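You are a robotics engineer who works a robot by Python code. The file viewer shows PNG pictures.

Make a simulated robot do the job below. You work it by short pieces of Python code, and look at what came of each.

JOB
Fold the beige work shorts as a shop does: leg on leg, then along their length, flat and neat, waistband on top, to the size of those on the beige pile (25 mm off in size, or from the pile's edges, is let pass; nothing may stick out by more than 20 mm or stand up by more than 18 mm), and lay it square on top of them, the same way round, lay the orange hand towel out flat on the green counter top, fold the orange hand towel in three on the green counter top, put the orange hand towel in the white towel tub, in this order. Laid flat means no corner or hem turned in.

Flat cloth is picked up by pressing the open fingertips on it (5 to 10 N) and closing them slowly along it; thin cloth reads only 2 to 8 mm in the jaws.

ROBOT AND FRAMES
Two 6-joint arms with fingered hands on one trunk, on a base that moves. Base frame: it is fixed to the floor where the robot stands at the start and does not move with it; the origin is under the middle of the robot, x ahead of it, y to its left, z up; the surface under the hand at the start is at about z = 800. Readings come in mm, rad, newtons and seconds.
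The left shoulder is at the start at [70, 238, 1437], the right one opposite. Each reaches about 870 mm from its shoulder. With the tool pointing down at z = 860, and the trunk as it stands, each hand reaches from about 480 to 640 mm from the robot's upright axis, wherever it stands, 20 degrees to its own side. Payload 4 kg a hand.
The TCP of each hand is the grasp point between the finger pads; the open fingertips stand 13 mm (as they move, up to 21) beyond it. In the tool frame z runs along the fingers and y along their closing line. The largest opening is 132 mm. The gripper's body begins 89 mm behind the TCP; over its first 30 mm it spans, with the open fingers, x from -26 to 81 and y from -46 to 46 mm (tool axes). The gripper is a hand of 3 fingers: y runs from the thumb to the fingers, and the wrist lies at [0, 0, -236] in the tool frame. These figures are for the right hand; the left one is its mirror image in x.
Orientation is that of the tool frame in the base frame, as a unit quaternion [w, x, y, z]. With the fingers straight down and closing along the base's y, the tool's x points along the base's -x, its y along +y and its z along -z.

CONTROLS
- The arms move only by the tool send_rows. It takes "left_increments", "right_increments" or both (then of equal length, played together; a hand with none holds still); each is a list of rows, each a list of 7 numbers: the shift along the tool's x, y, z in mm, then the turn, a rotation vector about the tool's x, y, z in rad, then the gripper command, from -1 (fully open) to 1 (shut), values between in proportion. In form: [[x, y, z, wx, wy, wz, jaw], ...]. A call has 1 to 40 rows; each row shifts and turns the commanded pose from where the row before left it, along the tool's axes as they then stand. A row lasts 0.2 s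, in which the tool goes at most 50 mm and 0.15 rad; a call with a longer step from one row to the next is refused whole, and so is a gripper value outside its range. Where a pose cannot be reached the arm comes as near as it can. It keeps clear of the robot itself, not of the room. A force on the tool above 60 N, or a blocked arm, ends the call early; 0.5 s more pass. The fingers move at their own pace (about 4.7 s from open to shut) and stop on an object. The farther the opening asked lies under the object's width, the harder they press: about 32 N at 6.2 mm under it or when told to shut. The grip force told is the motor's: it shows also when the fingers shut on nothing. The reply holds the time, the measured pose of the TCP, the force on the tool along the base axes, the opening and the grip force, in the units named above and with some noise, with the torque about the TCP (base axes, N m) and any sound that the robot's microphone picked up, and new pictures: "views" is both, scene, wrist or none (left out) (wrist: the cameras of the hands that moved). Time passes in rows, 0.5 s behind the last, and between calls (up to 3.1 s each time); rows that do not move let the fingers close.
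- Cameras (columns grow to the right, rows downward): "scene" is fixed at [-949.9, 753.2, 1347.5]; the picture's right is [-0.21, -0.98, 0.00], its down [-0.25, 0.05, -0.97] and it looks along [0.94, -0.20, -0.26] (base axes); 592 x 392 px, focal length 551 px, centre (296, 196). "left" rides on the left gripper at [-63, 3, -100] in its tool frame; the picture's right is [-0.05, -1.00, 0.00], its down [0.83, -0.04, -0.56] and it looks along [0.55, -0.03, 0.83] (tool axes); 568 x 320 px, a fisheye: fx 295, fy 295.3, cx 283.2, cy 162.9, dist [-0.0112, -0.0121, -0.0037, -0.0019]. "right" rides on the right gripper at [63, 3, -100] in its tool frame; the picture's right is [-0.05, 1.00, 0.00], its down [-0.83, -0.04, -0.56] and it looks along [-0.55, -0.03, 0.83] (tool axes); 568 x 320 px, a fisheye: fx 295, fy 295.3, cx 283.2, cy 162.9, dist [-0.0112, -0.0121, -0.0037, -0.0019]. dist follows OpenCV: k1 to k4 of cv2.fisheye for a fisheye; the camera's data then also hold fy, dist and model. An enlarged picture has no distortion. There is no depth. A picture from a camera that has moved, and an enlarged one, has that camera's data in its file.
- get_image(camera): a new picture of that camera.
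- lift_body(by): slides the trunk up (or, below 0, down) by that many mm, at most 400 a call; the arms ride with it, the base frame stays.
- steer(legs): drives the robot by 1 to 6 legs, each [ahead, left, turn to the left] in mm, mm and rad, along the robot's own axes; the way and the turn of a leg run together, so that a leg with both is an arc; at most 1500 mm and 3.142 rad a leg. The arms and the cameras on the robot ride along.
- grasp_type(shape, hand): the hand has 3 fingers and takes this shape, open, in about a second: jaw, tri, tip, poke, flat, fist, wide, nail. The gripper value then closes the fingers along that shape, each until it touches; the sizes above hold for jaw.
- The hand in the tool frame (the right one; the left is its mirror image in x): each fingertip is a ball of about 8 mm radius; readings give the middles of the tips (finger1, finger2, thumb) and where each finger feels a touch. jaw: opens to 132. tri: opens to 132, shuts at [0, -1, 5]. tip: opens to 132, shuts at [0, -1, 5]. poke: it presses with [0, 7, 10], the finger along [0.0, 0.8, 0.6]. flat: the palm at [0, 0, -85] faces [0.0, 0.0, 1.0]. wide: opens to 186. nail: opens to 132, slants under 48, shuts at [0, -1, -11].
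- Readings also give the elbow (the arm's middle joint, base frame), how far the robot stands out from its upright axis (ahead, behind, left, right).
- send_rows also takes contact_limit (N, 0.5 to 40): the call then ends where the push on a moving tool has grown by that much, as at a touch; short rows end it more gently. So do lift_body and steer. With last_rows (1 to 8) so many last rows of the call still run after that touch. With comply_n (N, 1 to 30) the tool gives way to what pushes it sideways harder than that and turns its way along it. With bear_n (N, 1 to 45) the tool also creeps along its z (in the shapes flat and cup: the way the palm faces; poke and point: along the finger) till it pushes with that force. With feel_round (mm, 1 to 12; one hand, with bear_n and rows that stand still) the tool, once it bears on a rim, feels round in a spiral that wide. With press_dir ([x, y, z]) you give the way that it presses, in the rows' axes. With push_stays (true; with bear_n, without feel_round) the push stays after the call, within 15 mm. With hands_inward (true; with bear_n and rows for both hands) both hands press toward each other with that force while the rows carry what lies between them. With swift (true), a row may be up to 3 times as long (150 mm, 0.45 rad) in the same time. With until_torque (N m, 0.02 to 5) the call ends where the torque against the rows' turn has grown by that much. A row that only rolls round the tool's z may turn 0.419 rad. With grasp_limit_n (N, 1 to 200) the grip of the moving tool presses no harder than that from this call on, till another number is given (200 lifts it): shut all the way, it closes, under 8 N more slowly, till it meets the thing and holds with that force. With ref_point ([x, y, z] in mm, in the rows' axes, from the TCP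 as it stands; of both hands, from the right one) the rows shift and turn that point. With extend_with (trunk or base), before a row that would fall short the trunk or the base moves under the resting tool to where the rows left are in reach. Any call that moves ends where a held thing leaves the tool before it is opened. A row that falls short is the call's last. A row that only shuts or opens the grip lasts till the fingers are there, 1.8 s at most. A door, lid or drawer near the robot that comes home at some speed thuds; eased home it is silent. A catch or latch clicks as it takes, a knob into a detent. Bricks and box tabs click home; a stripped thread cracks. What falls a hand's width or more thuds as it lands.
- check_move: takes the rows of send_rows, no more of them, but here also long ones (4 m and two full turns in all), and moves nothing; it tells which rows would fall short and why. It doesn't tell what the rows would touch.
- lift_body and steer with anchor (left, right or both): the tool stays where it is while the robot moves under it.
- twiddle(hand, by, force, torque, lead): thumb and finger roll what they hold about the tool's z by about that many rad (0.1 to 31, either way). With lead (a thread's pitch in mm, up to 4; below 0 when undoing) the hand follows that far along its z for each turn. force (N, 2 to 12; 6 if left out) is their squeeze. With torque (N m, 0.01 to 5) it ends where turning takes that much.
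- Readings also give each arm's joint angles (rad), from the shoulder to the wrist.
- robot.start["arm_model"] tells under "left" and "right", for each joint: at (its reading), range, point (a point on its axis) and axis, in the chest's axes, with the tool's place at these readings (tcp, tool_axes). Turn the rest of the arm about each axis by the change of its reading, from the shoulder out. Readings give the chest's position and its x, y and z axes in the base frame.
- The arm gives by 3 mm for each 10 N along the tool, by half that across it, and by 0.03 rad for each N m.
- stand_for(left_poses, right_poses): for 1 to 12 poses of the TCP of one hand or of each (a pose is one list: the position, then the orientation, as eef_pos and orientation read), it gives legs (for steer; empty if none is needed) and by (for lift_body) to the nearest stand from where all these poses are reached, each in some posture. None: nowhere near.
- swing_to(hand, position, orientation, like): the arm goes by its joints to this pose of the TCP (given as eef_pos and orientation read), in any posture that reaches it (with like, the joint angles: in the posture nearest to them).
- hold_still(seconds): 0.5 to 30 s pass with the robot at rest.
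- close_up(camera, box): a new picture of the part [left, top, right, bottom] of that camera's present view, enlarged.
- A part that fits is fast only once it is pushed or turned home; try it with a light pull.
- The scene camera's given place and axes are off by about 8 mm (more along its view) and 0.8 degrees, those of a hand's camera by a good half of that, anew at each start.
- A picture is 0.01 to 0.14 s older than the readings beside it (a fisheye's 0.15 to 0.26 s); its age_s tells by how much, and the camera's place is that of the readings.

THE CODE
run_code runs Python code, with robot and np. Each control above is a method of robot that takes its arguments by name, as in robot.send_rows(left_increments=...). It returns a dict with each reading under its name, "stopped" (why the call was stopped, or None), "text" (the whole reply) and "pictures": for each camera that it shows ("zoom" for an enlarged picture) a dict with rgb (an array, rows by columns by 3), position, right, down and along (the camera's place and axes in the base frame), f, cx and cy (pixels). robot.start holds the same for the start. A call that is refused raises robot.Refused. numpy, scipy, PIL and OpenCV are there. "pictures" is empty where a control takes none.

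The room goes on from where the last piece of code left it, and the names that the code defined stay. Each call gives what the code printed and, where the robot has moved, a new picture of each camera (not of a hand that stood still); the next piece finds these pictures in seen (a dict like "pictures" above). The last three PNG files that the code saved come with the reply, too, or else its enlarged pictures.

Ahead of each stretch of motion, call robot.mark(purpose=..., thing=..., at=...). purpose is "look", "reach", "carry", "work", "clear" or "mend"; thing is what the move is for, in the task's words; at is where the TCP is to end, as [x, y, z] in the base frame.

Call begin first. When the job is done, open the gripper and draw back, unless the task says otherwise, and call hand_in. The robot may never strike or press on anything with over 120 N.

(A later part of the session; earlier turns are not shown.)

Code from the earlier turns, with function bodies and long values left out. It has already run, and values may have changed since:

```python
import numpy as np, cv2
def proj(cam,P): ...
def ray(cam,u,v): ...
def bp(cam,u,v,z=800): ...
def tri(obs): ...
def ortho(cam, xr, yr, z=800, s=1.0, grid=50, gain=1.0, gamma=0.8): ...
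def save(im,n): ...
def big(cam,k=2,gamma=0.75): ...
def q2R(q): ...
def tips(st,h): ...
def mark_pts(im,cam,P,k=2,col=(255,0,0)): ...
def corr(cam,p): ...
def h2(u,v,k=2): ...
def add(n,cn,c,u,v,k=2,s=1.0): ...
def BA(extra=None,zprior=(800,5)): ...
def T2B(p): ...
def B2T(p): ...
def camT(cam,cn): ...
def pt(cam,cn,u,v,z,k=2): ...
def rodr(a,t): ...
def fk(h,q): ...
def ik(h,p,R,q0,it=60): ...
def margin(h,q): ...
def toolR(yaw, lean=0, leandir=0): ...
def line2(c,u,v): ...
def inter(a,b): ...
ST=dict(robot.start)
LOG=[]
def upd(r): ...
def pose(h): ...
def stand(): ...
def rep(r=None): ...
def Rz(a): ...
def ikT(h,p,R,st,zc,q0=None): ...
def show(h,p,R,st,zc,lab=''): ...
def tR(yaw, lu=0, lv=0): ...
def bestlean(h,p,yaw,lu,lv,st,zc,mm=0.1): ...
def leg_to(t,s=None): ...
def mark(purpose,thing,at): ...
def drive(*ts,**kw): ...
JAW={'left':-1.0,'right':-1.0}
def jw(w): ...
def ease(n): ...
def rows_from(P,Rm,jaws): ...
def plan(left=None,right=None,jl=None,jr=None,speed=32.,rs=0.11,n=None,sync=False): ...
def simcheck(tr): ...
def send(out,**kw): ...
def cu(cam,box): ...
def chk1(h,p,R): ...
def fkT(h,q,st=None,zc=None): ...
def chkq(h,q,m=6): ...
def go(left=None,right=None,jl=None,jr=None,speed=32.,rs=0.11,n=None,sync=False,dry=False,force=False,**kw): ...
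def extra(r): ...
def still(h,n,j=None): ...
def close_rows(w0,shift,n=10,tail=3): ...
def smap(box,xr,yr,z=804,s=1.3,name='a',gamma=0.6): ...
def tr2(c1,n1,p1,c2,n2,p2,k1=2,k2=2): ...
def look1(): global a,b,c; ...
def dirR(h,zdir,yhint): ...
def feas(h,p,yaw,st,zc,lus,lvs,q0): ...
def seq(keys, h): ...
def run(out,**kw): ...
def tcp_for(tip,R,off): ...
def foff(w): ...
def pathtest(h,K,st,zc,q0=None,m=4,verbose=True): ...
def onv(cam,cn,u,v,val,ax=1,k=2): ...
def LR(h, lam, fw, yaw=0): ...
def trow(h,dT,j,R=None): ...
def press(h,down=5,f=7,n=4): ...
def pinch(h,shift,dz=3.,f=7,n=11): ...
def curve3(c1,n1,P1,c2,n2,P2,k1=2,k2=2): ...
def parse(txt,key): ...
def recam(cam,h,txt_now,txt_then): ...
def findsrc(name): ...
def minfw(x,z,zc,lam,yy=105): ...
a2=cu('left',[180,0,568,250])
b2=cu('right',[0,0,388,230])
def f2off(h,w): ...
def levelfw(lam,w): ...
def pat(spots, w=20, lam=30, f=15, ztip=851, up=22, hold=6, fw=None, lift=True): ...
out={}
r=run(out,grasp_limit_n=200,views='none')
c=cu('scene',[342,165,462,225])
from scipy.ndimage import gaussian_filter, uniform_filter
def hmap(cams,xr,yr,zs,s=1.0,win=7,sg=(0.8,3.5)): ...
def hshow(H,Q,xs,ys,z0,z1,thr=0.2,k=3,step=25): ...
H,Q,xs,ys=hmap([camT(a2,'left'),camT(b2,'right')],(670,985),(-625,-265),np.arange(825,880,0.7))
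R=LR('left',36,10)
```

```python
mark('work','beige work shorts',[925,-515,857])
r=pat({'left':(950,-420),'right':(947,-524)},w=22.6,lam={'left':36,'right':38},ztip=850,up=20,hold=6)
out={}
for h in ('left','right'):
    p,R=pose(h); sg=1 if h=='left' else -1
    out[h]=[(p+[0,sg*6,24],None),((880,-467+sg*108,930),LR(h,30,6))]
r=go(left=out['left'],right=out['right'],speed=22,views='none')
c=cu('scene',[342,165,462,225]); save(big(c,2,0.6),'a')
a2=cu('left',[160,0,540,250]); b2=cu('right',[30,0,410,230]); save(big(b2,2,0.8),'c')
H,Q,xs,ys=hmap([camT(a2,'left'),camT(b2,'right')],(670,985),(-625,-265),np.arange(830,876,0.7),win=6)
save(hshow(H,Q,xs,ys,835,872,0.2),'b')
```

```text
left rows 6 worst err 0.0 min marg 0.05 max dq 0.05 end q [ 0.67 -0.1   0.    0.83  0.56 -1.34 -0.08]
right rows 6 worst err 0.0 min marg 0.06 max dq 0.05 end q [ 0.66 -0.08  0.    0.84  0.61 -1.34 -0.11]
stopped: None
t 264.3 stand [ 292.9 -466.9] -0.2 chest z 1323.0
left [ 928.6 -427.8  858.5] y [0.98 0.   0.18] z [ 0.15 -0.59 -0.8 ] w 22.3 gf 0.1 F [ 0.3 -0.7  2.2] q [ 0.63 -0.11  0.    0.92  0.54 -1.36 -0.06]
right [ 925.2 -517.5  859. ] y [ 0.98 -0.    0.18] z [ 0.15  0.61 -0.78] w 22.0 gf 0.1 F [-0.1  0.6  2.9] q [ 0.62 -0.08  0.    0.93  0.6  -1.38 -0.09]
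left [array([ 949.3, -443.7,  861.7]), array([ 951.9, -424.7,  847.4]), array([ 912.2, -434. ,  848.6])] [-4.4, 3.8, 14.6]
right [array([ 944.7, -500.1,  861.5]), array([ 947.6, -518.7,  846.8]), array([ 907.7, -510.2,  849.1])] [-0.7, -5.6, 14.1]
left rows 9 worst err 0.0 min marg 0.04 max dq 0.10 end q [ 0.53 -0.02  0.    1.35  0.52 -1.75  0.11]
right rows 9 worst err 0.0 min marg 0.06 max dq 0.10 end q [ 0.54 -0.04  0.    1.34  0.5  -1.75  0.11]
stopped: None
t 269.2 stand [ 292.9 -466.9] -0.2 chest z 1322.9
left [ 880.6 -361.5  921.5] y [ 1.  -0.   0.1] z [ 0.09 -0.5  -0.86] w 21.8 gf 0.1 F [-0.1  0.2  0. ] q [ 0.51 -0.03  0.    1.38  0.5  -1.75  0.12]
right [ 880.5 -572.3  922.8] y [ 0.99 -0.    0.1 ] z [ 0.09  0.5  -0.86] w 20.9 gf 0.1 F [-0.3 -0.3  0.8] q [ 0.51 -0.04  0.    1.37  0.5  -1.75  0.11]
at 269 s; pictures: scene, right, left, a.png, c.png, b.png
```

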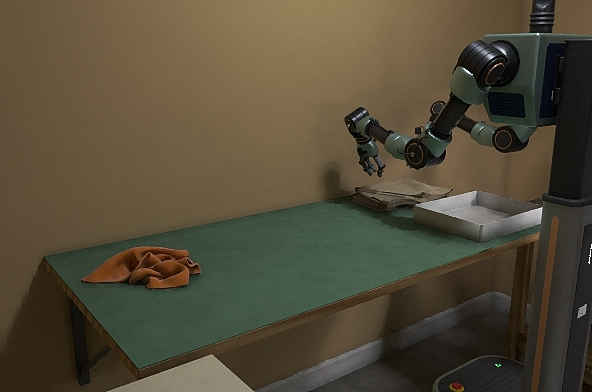

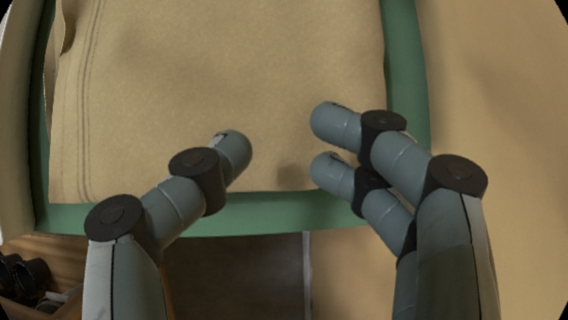

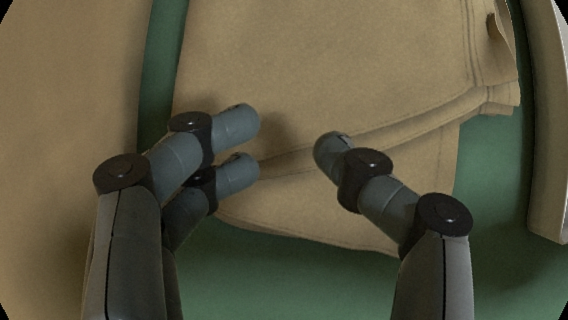

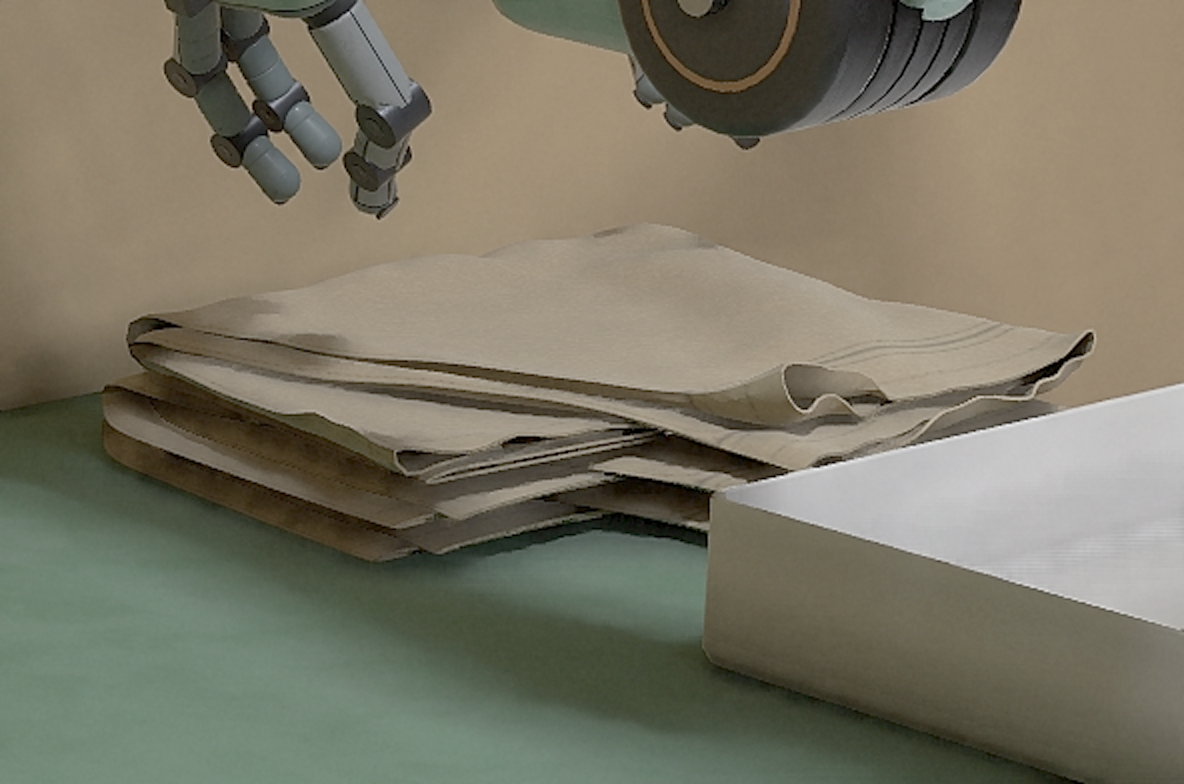

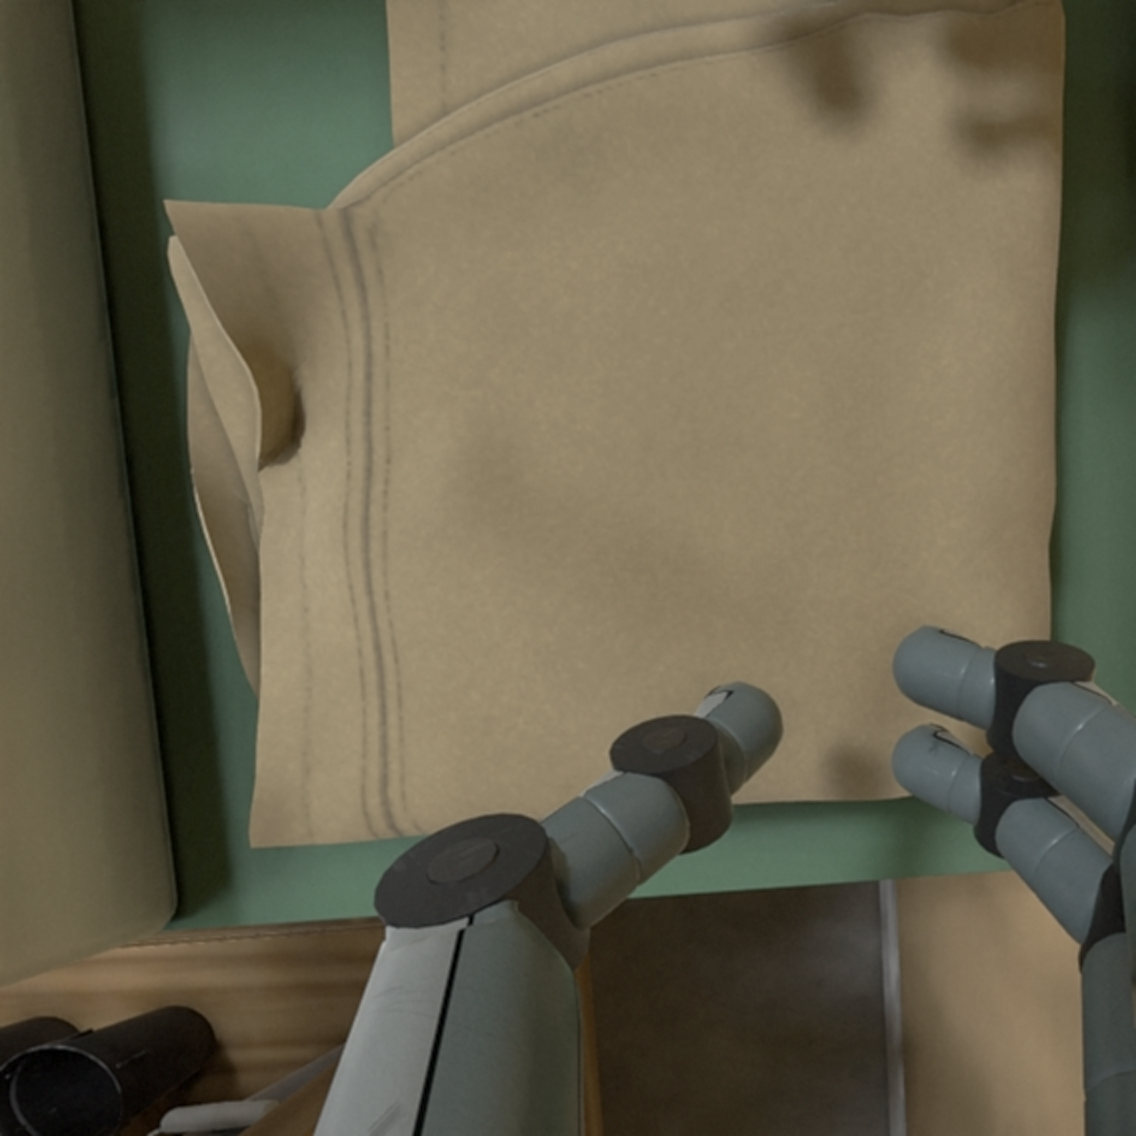

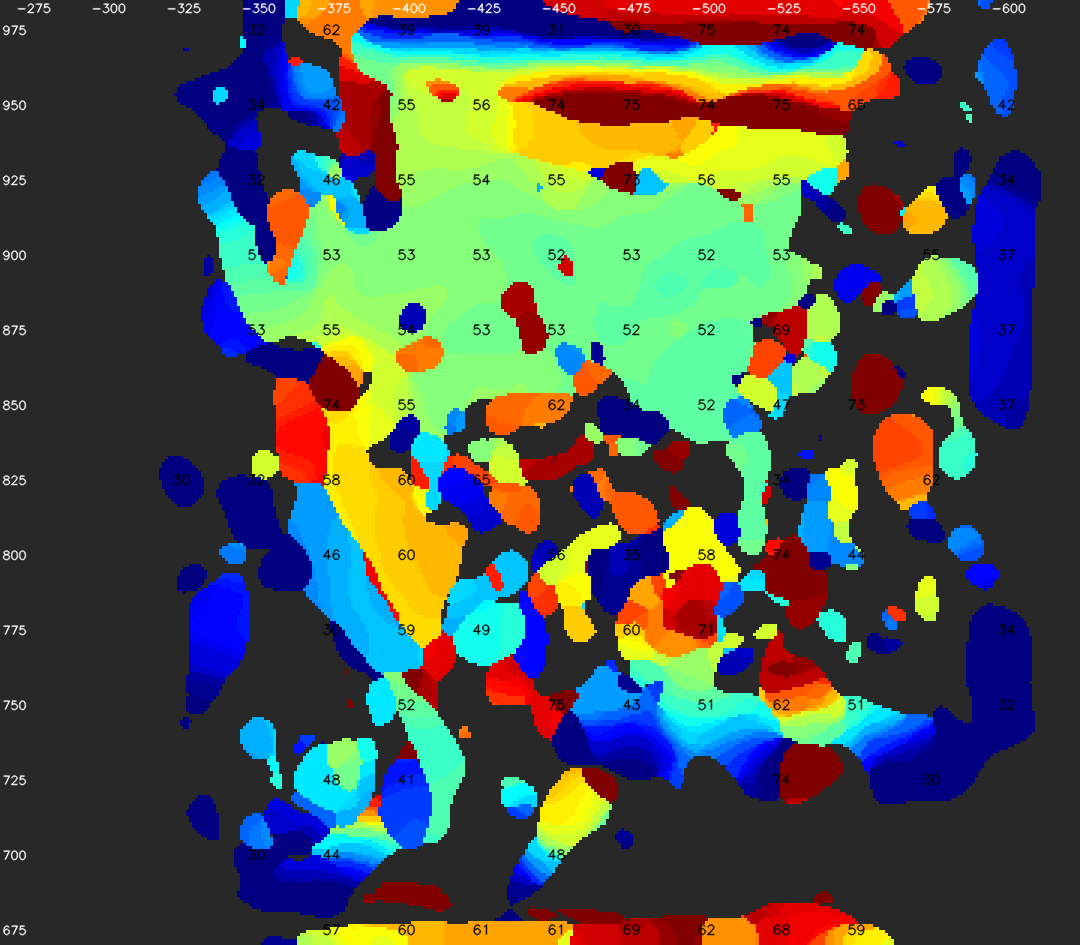

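```python
a3=cu('left',[150,0,500,60]); save(big(a3,2,0.7),'a')
c3=cu('scene',[380,170,440,200]); save(big(c3,2,0.6),'b')
b3=cu('right',[170,60,420,220]); save(big(b3,2,0.8),'c')
```

```text
at 269 s; pictures: a.png, b.png, c.png
```

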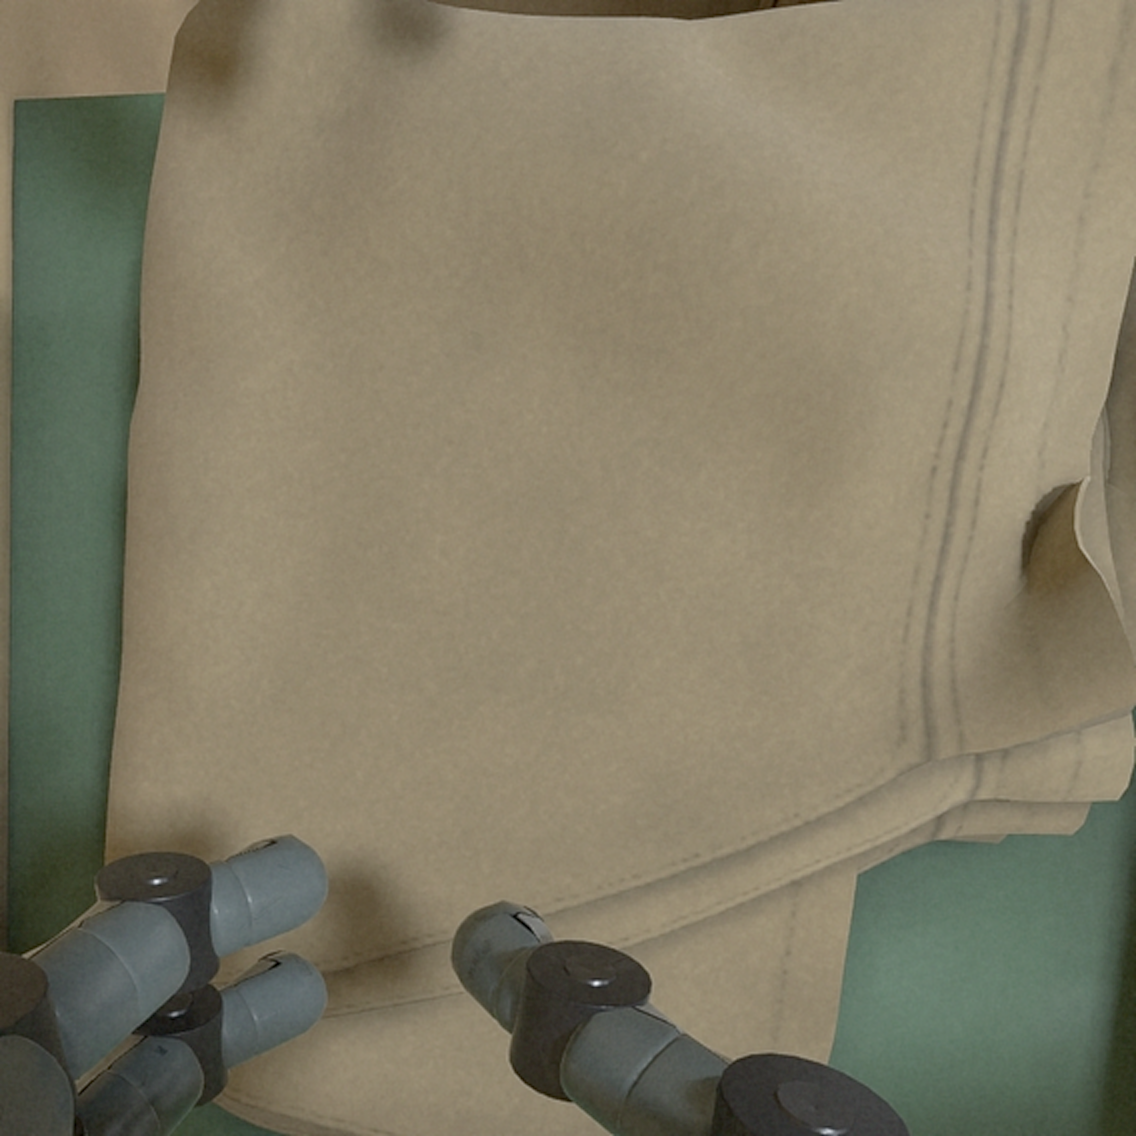

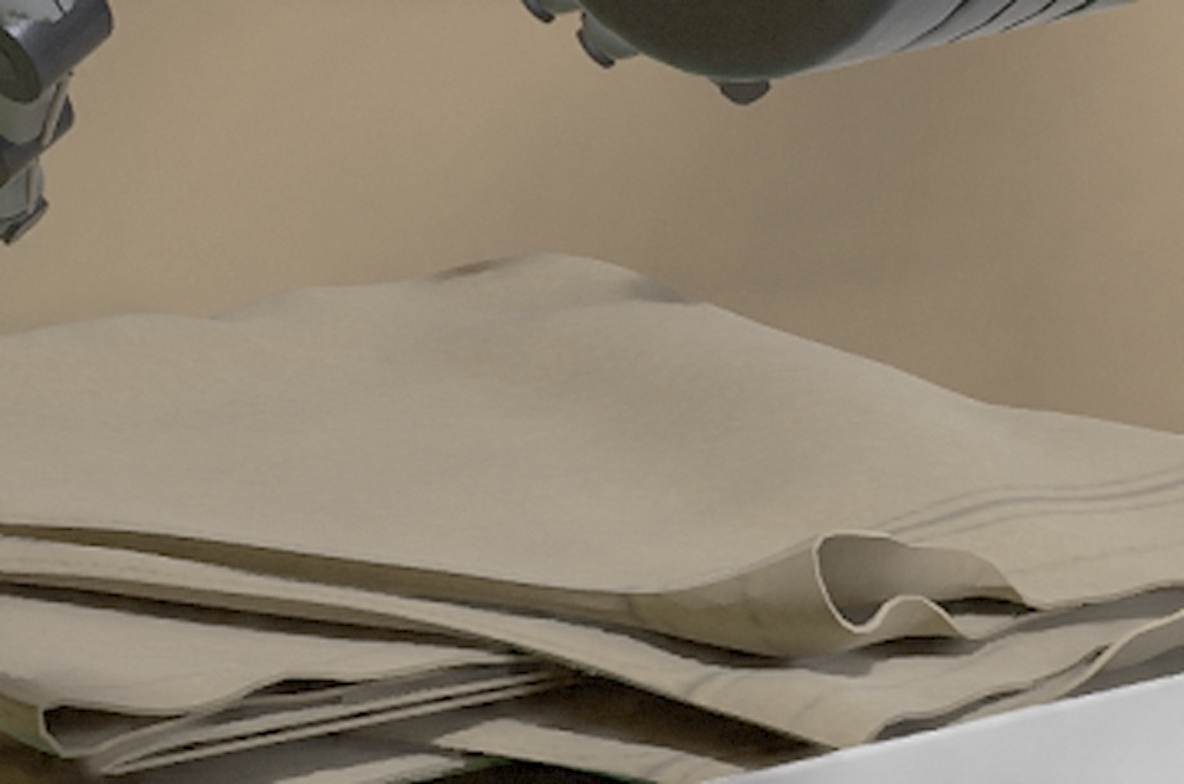

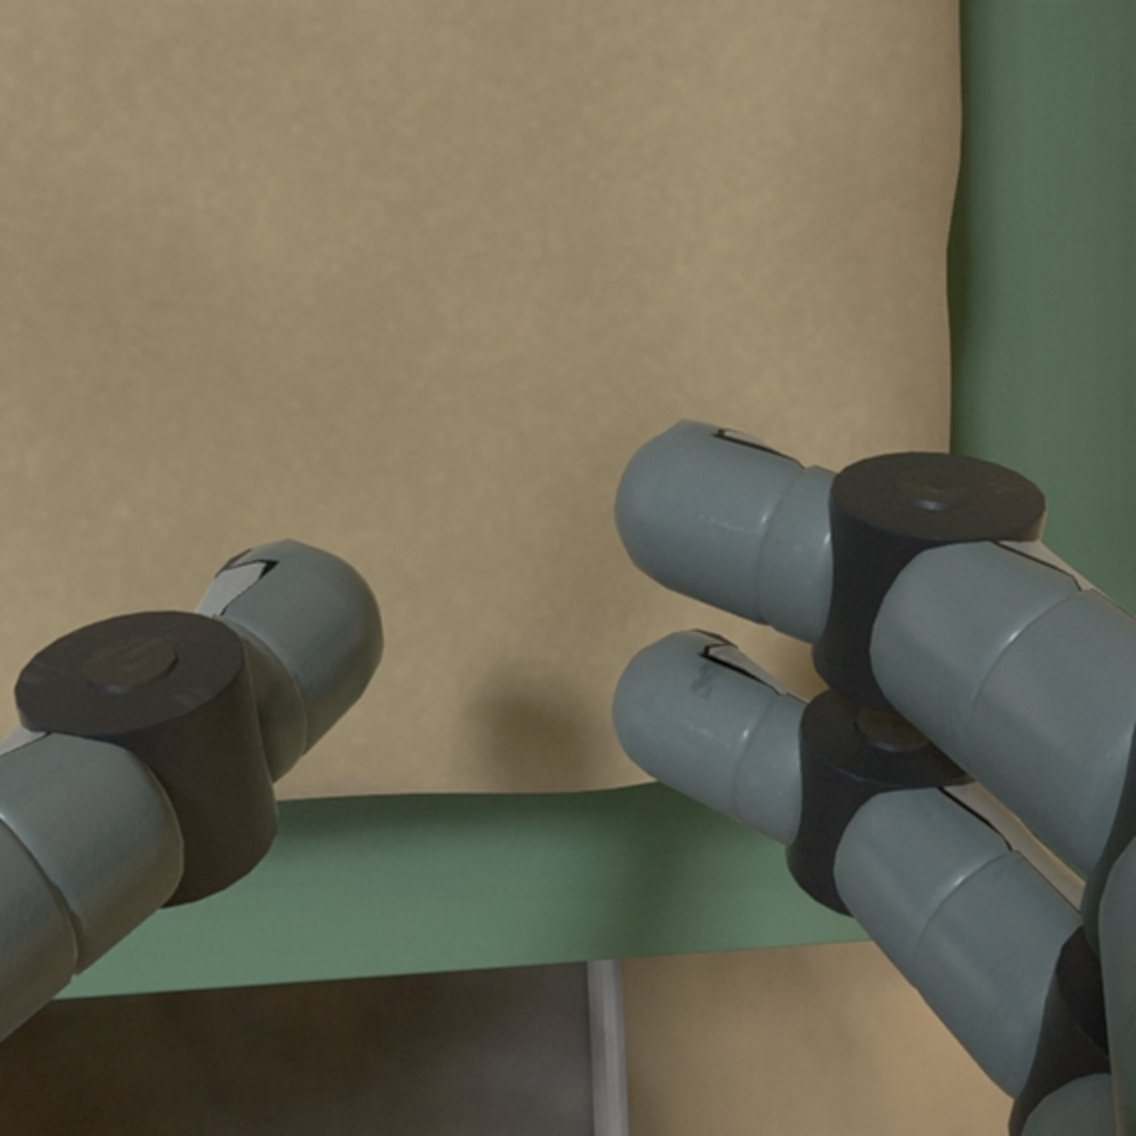

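```python
for p in [(545,253),(600,262),(705,302),(850,355),(985,403),(310,288),(140,315)]:
    print(p,onv(c3,'scene',*p,-595),onv(c3,'scene',*p,-565),onv(c3,'scene',*p,945,ax=0))
print('shadow',tr2(a3,'left',(405,28),b3,'right',(530,720)))
print('Lcorner',onv(c3,'scene',820,540,-431))
```

```text
(545, 253) [ 926.3 -595.   860. ] [ 899.9 -565.   868.8] [ 945.  -616.2  853.8]
(600, 262) [ 911.5 -595.   860.8] [ 885.4 -565.   869.6] [ 945.  -633.4  849.6]
(705, 302) [ 883.3 -595.   857.6] [ 857.7 -565.   866.5] [ 945.  -667.2  836.4]
(850, 355) [ 845.3 -595.   853.8] [ 820.3 -565.   862.7] [ 945.  -714.9  818.3]
(985, 403) [ 810.8 -595.   850.6] [ 786.4 -565.   859.6] [ 945.  -760.5  801.3]
(310, 288) [ 990.4 -595.   840.8] [ 962.8 -565.   849.9] [ 945.  -545.6  855.8]
(140, 315) [1038.6 -595.   826. ] [1010.2 -565.   835.3] [ 945.  -496.2  856.9]
shadow (array([ 890.8, -584.3,  861.5]), 1.4)
Lcorner [ 713.1 -431.   867.1]
at 269 s; pictures: none, as the robot has not moved
```

```python
mark('reach','beige work shorts',[726,-468,895])
r=upd(robot.lift_body(by=60))
r=drive([165,-280,0])
Rv=tR(90)
r=go(right=[((730,-462,930),tR(62,0,6)),((726,-466,898),Rv)],jr=jw(22),speed=24,views='none')
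b=robot.get_image(camera='right')['pictures']['right']; save(big(b,2,0.8),'b')
c=cu('scene',[380,160,470,220]); save(big(c,2,0.6),'a')
save(ortho(camT(b,'right'),(660,800),(-620,-360),z=860,s=4,gamma=0.8,grid=20),'c')
```

```text
stopped: None
t 272.9 stand [ 168.9 -281.1] 0.1 chest z 1382.5
left [ 755.  -171.4  981.8] y [1.   0.01 0.1 ] z [ 0.09 -0.5  -0.86] w 21.8 gf 0.1 F [-0.2  0.3 -0.2] q [ 0.51 -0.04  0.    1.38  0.5  -1.75  0.12]
right [ 756.  -381.8  983. ] y [0.99 0.01 0.1 ] z [ 0.08  0.5  -0.86] w 20.9 gf 0.1 F [-0.4 -0.1  0.7] q [ 0.52 -0.04  0.    1.37  0.5  -1.75  0.11]
right rows 18 worst err 0.0 min marg 0.03 max dq 0.11 end q [ 0.48 -0.12  0.    1.24 -0.11 -1.73 -1.53]
stopped: None
t 276.8 stand [ 168.9 -281.2] 0.1 chest z 1382.5
left [ 755.  -171.6  981.9] y [1.   0.01 0.1 ] z [ 0.09 -0.5  -0.86] w 21.8 gf 0.0 F [-0.1  0.2  0.1] q [ 0.51 -0.04  0.    1.38  0.5  -1.75  0.12]
right [ 726.2 -466.4  898.1] y [0. 1. 0.] z [ 0.  0. -1.] w 20.9 gf 0.1 F [-0.3 -0.1  0.1] q [ 0.46 -0.11  0.    1.29 -0.1  -1.74 -1.54]
at 277 s; pictures: scene, right, left, b.png, a.png, c.png
```

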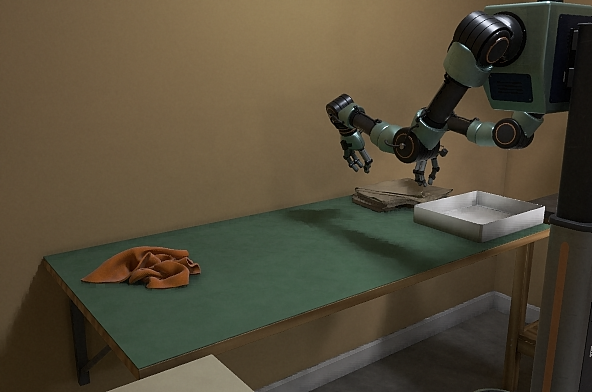

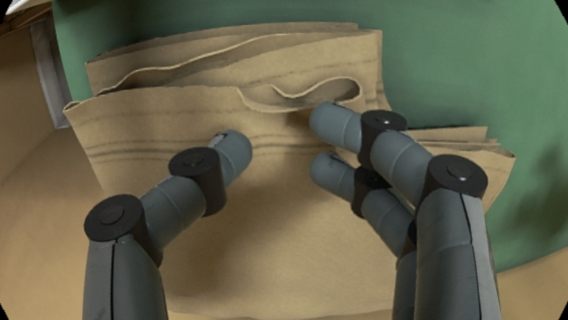

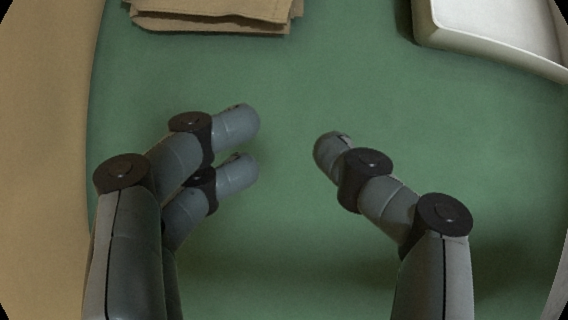

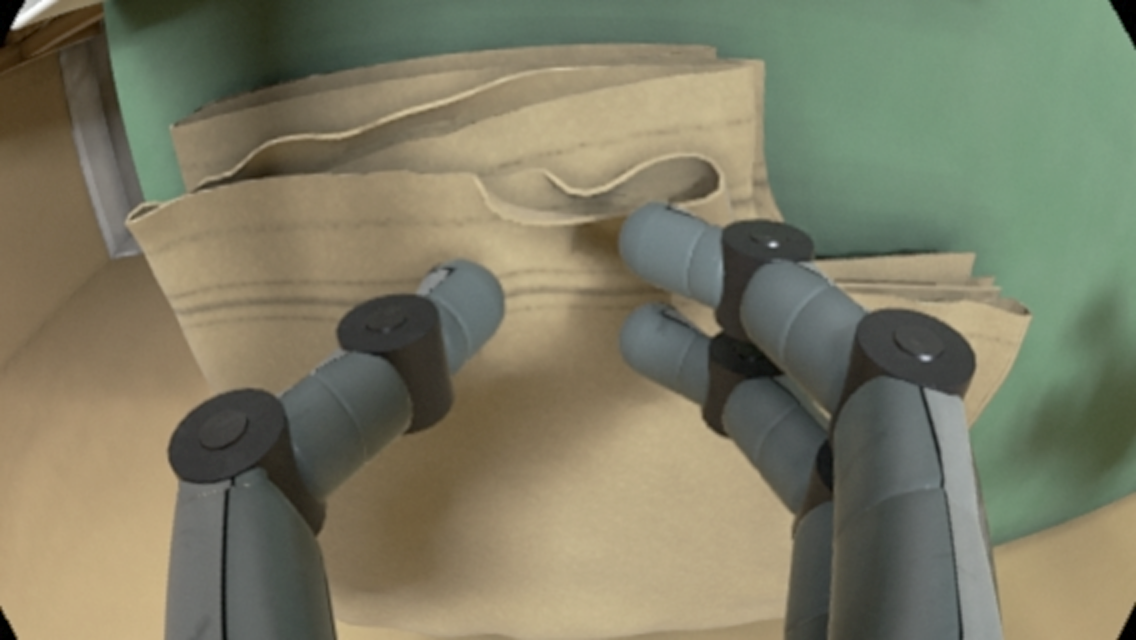

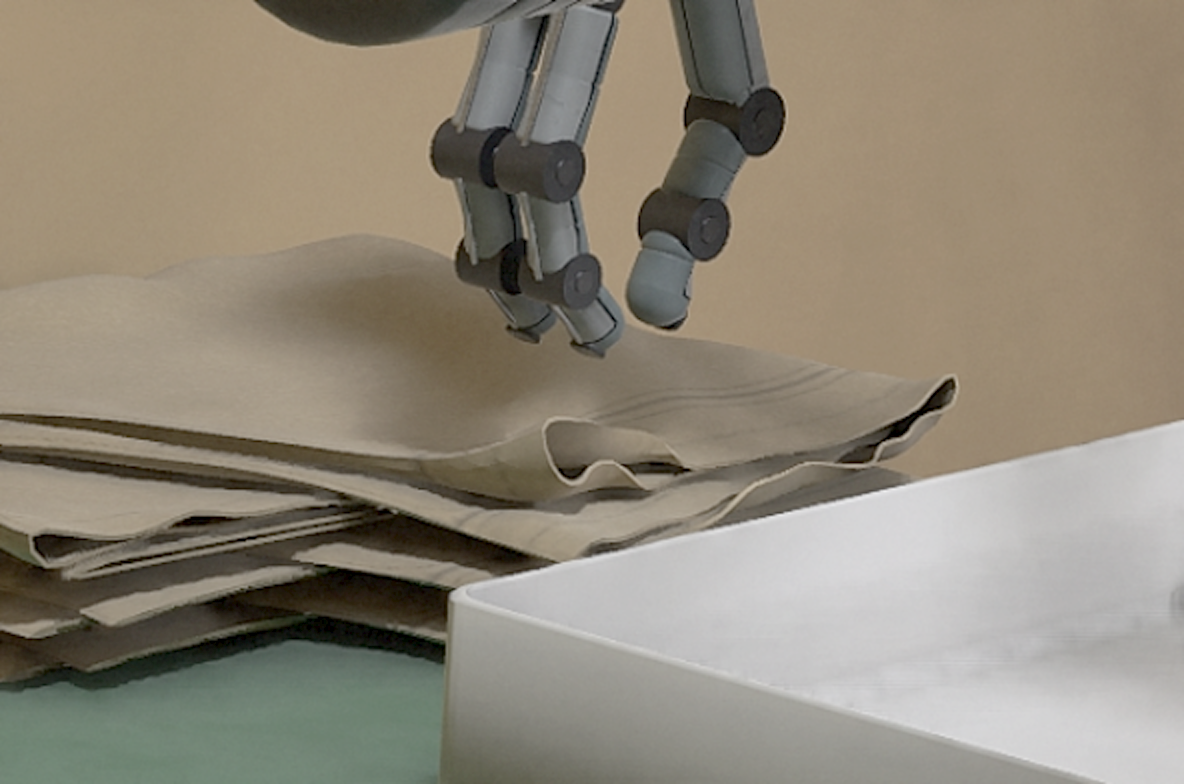

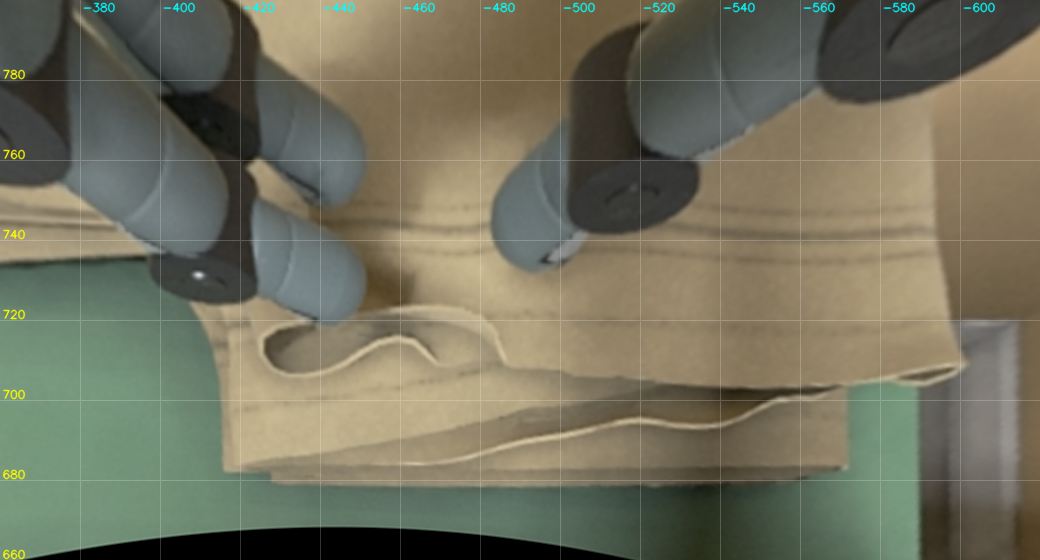

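```python
h='right'
mark('work','beige work shorts',[724,-462,850])
r=go(right=[((738,-466,872),None),((735,-466,852),None)],speed=14,views='none')
n=10
rows=[trow(h,[0,0,-1],JAW[h])]+still(h,3)+[trow(h,np.array([-11,4,0])/n,jw(22+(54-22)*(i+1)/n)) for i in range(n)]+still(h,4,jw(54))
r=send({h:rows},bear_n=9,views='none'); rep(r); extra(r)
print([B2T(np.array(t)).round(1) for t in tips(ST,h)])
b=robot.get_image(camera='right')['pictures']['right']; save(big(b,2,0.8),'b')
c=cu('scene',[380,160,470,220]); save(big(c,2,0.6),'a')
```

```text
right rows 5 worst err 0.0 min marg 0.03 max dq 0.07 end q [ 0.52 -0.1   0.    1.04 -0.09 -1.56 -1.52]
stopped: None
t 278.2 stand [ 168.9 -281.2] 0.1 chest z 1382.6
left [ 754.7 -171.6  982.1] y [0.99 0.   0.1 ] z [ 0.09 -0.5  -0.86] w 21.8 gf 0.1 F [-0.3 -0.1  0. ] q [ 0.51 -0.04  0.    1.38  0.5  -1.75  0.12]
right [ 735.6 -466.1  853.6] y [0. 1. 0.] z [ 0.  0. -1.] w 21.2 gf 0.2 F [ 0.5 -0.   3.1] q [ 0.49 -0.1   0.    1.09 -0.08 -1.58 -1.52]
stopped: None
t 282.4 stand [ 169.  -281.1] 0.1 chest z 1382.3
left [ 754.6 -170.7  982.1] y [0.99 0.01 0.1 ] z [ 0.09 -0.5  -0.86] w 21.8 gf 0.0 F [-0.2  0.1 -0.4] q [ 0.51 -0.04  0.    1.38  0.5  -1.75  0.12]
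right [ 725.6 -459.7  850.9] y [0.   1.   0.01] z [ 0.01  0.01 -1.  ] w 62.6 gf 19.2 F [1.3 2.7 6.5] q [ 0.45 -0.11  0.    1.14 -0.09 -1.59 -1.52]
  >> left_mean force: [-0.17, 0.19, -0.05]
  >> right_mean force: [2.11, 1.95, 8.79]
[array([ 713.7, -418. ,  845.4]), array([ 737.6, -423.5,  845.9]), array([ 725.5, -499. ,  847. ])]
at 283 s; pictures: scene, right, b.png, a.png
```

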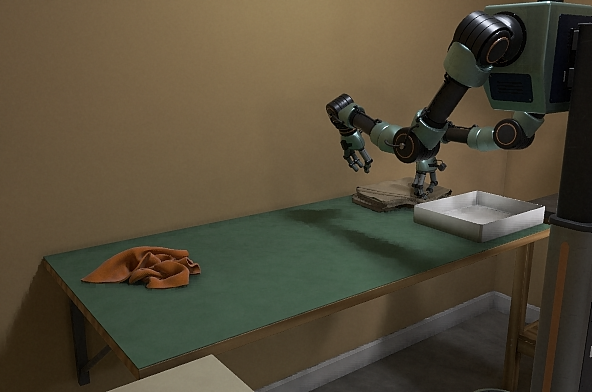

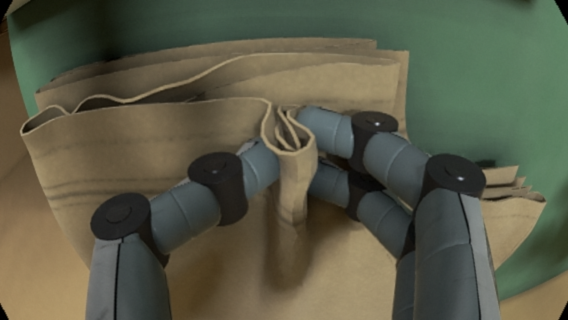

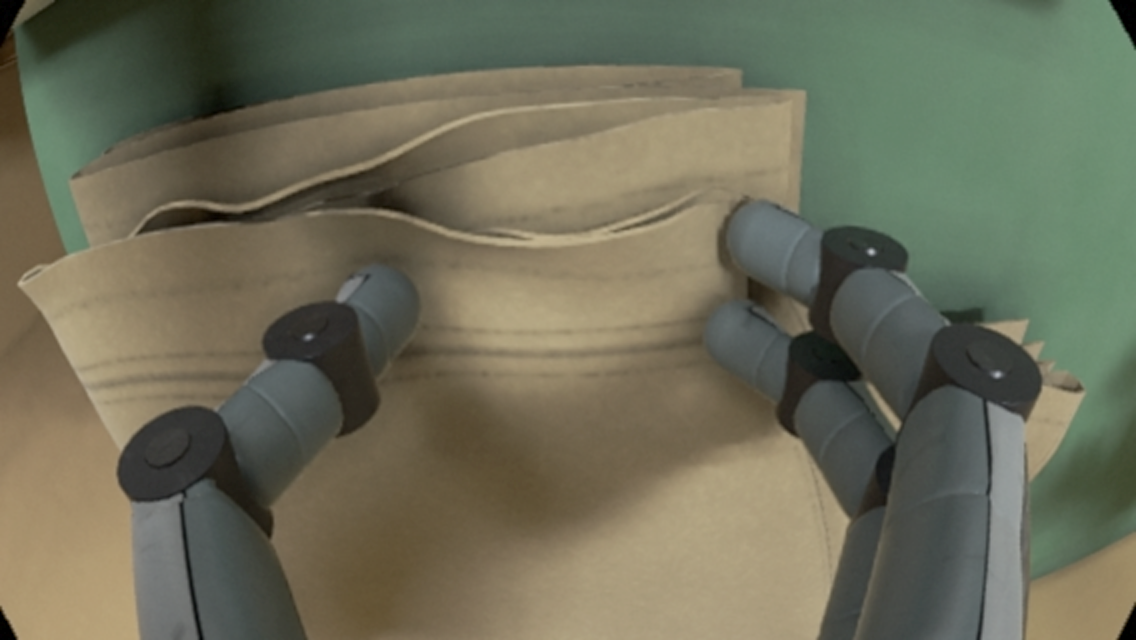

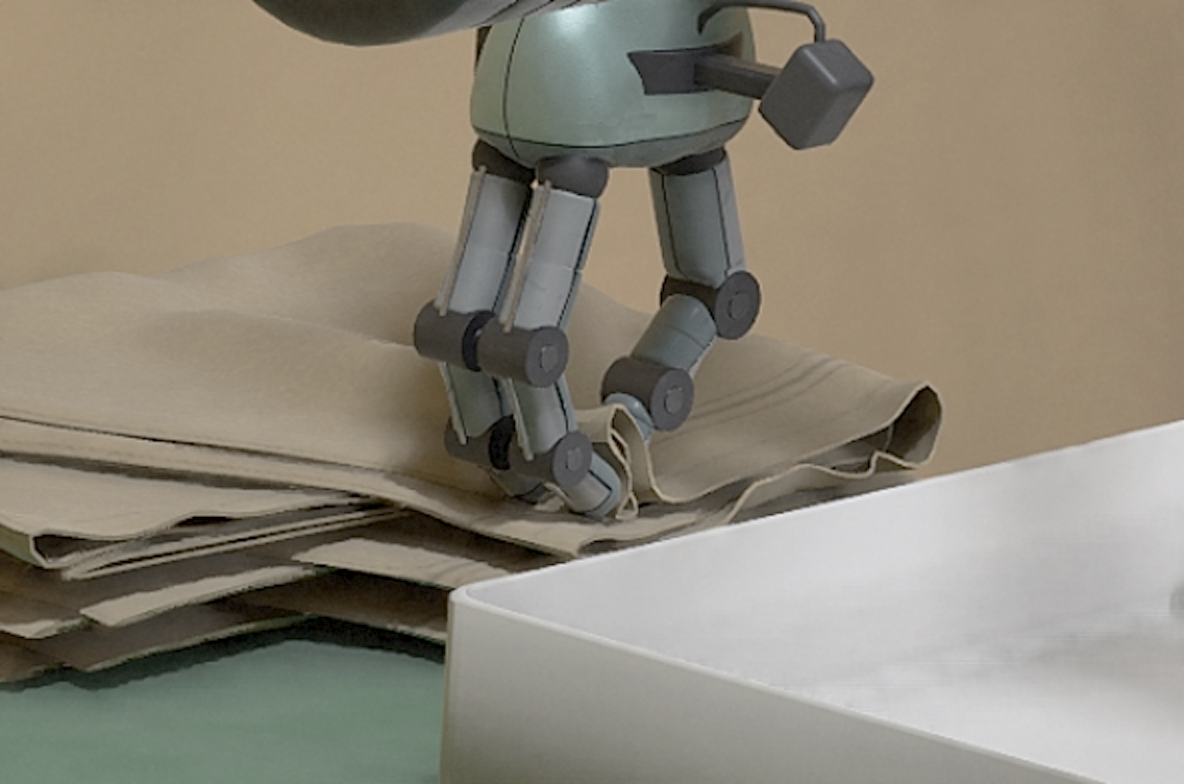

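```python
r=upd(robot.hold_still(seconds=0.5)); rep(r); extra(r)
print([B2T(np.array(t)).round(1) for t in tips(ST,h)]); print(LOG[-1][-900:])
```

```text
stopped: None
t 283.9 stand [ 168.9 -281.2] 0.1 chest z 1382.4
left [ 754.6 -171.3  982.2] y [0.99 0.   0.1 ] z [ 0.09 -0.5  -0.86] w 21.8 gf 0.1 F [ 0.   0.1 -0.1] q [ 0.51 -0.04  0.    1.38  0.5  -1.75  0.12]
right [ 724.3 -461.2  849.1] y [0. 1. 0.] z [ 0.  0. -1.] w 16.8 gf 1.4 F [-0.3  0.6  5.3] q [ 0.45 -0.11  0.    1.14 -0.1  -1.59 -1.52]
  >> left_mean force: [-0.2, 0.15, 0.14]
  >> right_mean force: [-0.42, 0.36, 5.08]
[array([ 712.3, -445.4,  843.8]), array([ 736.2, -446.9,  845.8]), array([ 724.4, -474.4,  846.5])]
.8, 4.9], [0.5, -20.2, 4.9]]
left_joint angles: [0.511, -0.035, 0.0, 1.375, 0.501, -1.751, 0.119]
left_elbow: [404.0, 130.0, 1118.0]
right_eef_pos: [851.4, -113.5, 850.9]
right_orientation: [0.003, -0.214, 0.977, 0.004]
right_wrist_force: [0.1, 3.0, 6.5]
right_mean force: [2.11, 1.95, 8.79]
right_moment: [0.12, 0.0, 0.02]
right_grip_width: 62.6
right_gripper_force: 19.2
right_shape: jaw
right_fingertips: [[12.0, 41.6, 5.7], [-12.0, 36.2, 5.3], [0.1, -39.3, 3.6]]
right_joint angles: [0.452, -0.11, 0.0, 1.145, -0.093, -1.592, -1.522]
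right_elbow: [570.0, -266.0, 1109.0]
right joints allow a turn about the tool's z of: [4.538, -1.396]
trunk travel left (down, up): [-828.0, 112.0]
robot x, y, heading: [271.2, -184.5, 0.434]
stands out: [640.0, 270.0, 300.0, 300.0]
chest position: [272.6, -179.3, 1382.3]
chest axes: [[0.9072, 0.4206, -0.0023], [-0.4206, 0.9072, -0.001], [0.0017, 0.0019, 1.0]]
at 284 s; pictures: scene, right
```

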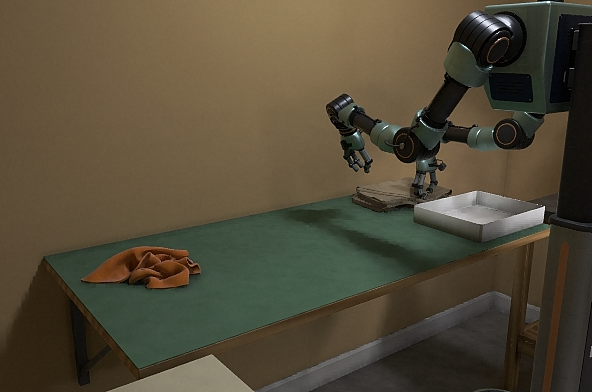

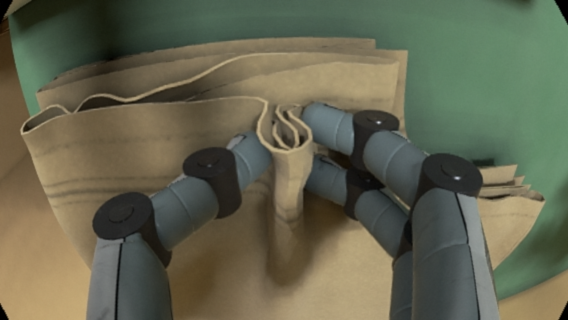

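```python
mark('mend','beige work shorts',[730,-461,890])
rows=[[0,0,0,0,0,0,jw(62)]]+[trow(h,[0,0,4],jw(70)),trow(h,[0,0,10],jw(74)),trow(h,[2,0,14],jw(76)),trow(h,[3,0,12],jw(76)),trow(h,[1,0,4],jw(76))]
r=send({h:rows},views='none'); rep(r); extra(r)
b=robot.get_image(camera='right')['pictures']['right']; save(big(b,2,0.8),'b')
c=cu('scene',[370,160,470,222]); save(big(c,2,0.6),'a')
```

```text
stopped: None
t 286.6 stand [ 168.9 -281.2] 0.1 chest z 1382.4
left [ 755.1 -171.8  982. ] y [1.   0.01 0.1 ] z [ 0.09 -0.5  -0.86] w 21.8 gf 0.1 F [-0.1  0.2  0. ] q [ 0.51 -0.04  0.    1.38  0.5  -1.75  0.12]
right [ 729.9 -461.9  890.6] y [0. 1. 0.] z [ 0.  0. -1.] w 78.0 gf 0.0 F [-0.7 -0.2  0. ] q [ 0.47 -0.12  0.    1.24 -0.1  -1.71 -1.53]
at 287 s; pictures: scene, right, b.png, a.png
```

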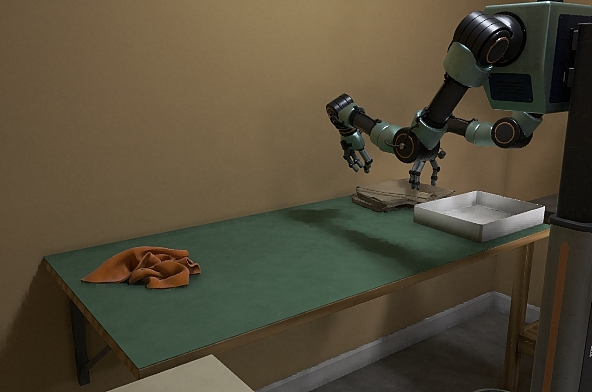

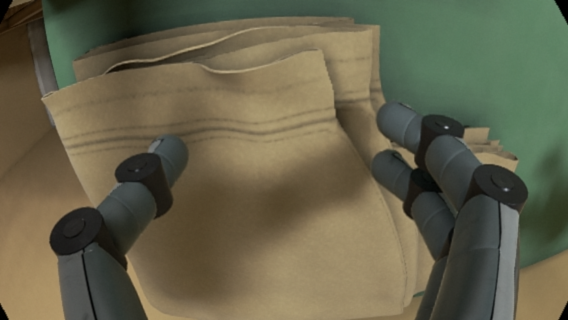

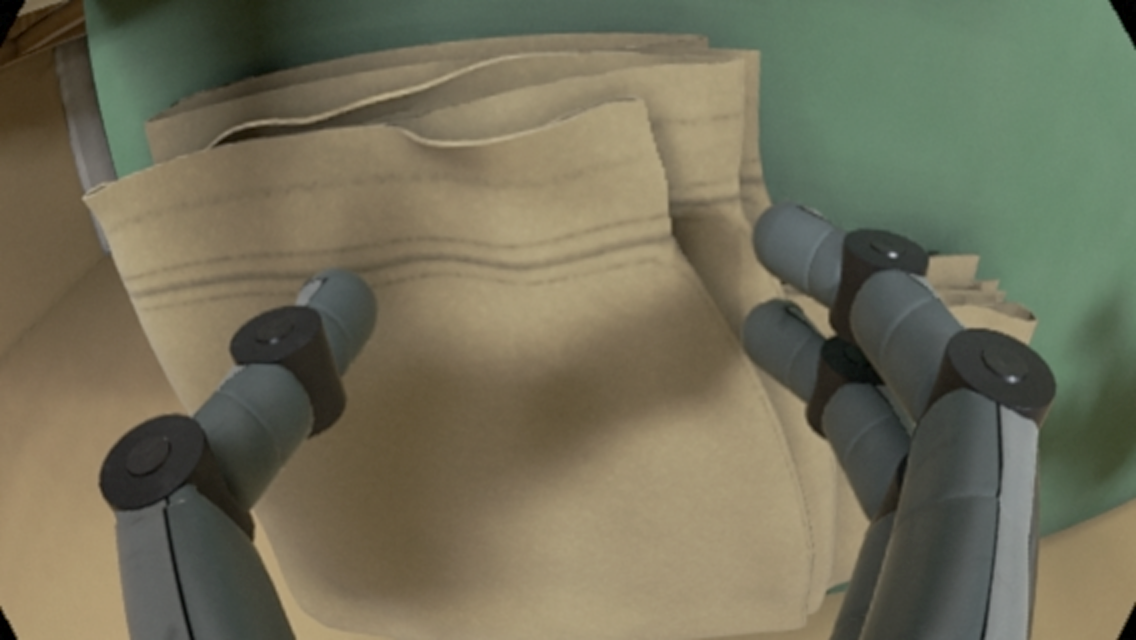

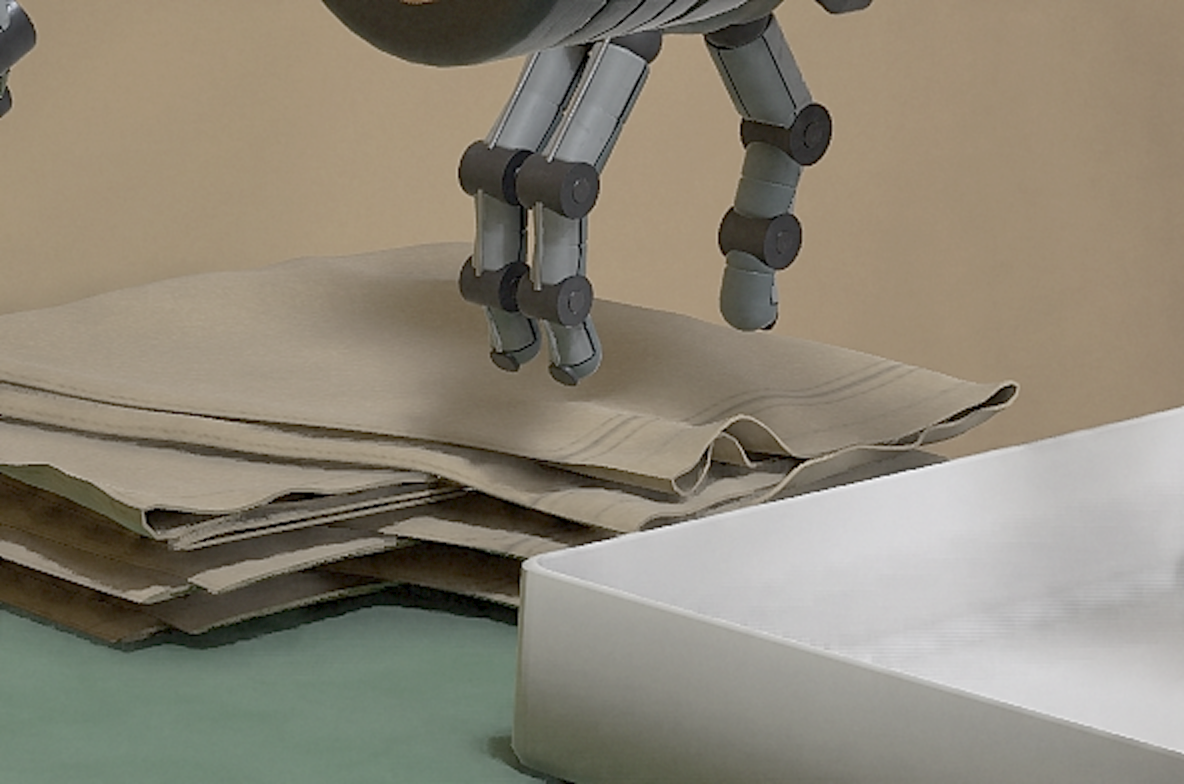

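```python
print('arch top',tr2(b,'right',(455,143),c,'scene',(745,416)))
print('L corner',tr2(b,'right',(643,99),c,'scene',(675,487)))
print('right corner',tr2(b,'right',(85,197),c,'scene',(1018,385)))
print('R corner',tr2(b,'right',(743,58),c,'scene',(640,528)))
print('R-A arch',tr2(b,'right',(500,57),c,'scene',(770,497)),tr2(b,'right',(250,123),c,'scene',(900,446)))
print('pile corners',pt(b,'right',147,123,831),pt(b,'right',759,52,831))
print('hem',tr2(b,'right',(1036,320),c,'scene',(143,511)))
print('seam',tr2(b,'right',(671,235),c,'scene',(548,462)))
save(ortho(camT(b,'right'),(660,900),(-630,-330),z=850,s=3,gamma=0.8,grid=20),'c')
```

```text
arch top (array([ 703.2, -483.5,  859.2]), 1.1)
L corner (array([ 696.1, -440.4,  845.6]), 1.4)
right corner (array([ 701.4, -613.9,  850.8]), 0.6)
R corner (array([ 686.2, -413.4,  839.3]), 1.4)
R-A arch (array([ 685.7, -474.4,  838.9]), 0.0) (array([ 693.1, -545.5,  842.6]), 0.3)
pile corners [ 686.3 -594.1  831. ] [ 686.5 -405.5  831. ]
hem (array([ 767. , -286.6,  847.7]), 1.1)
seam (array([ 735.7, -431.5,  845.6]), 0.8)
at 287 s; pictures: c.png
```

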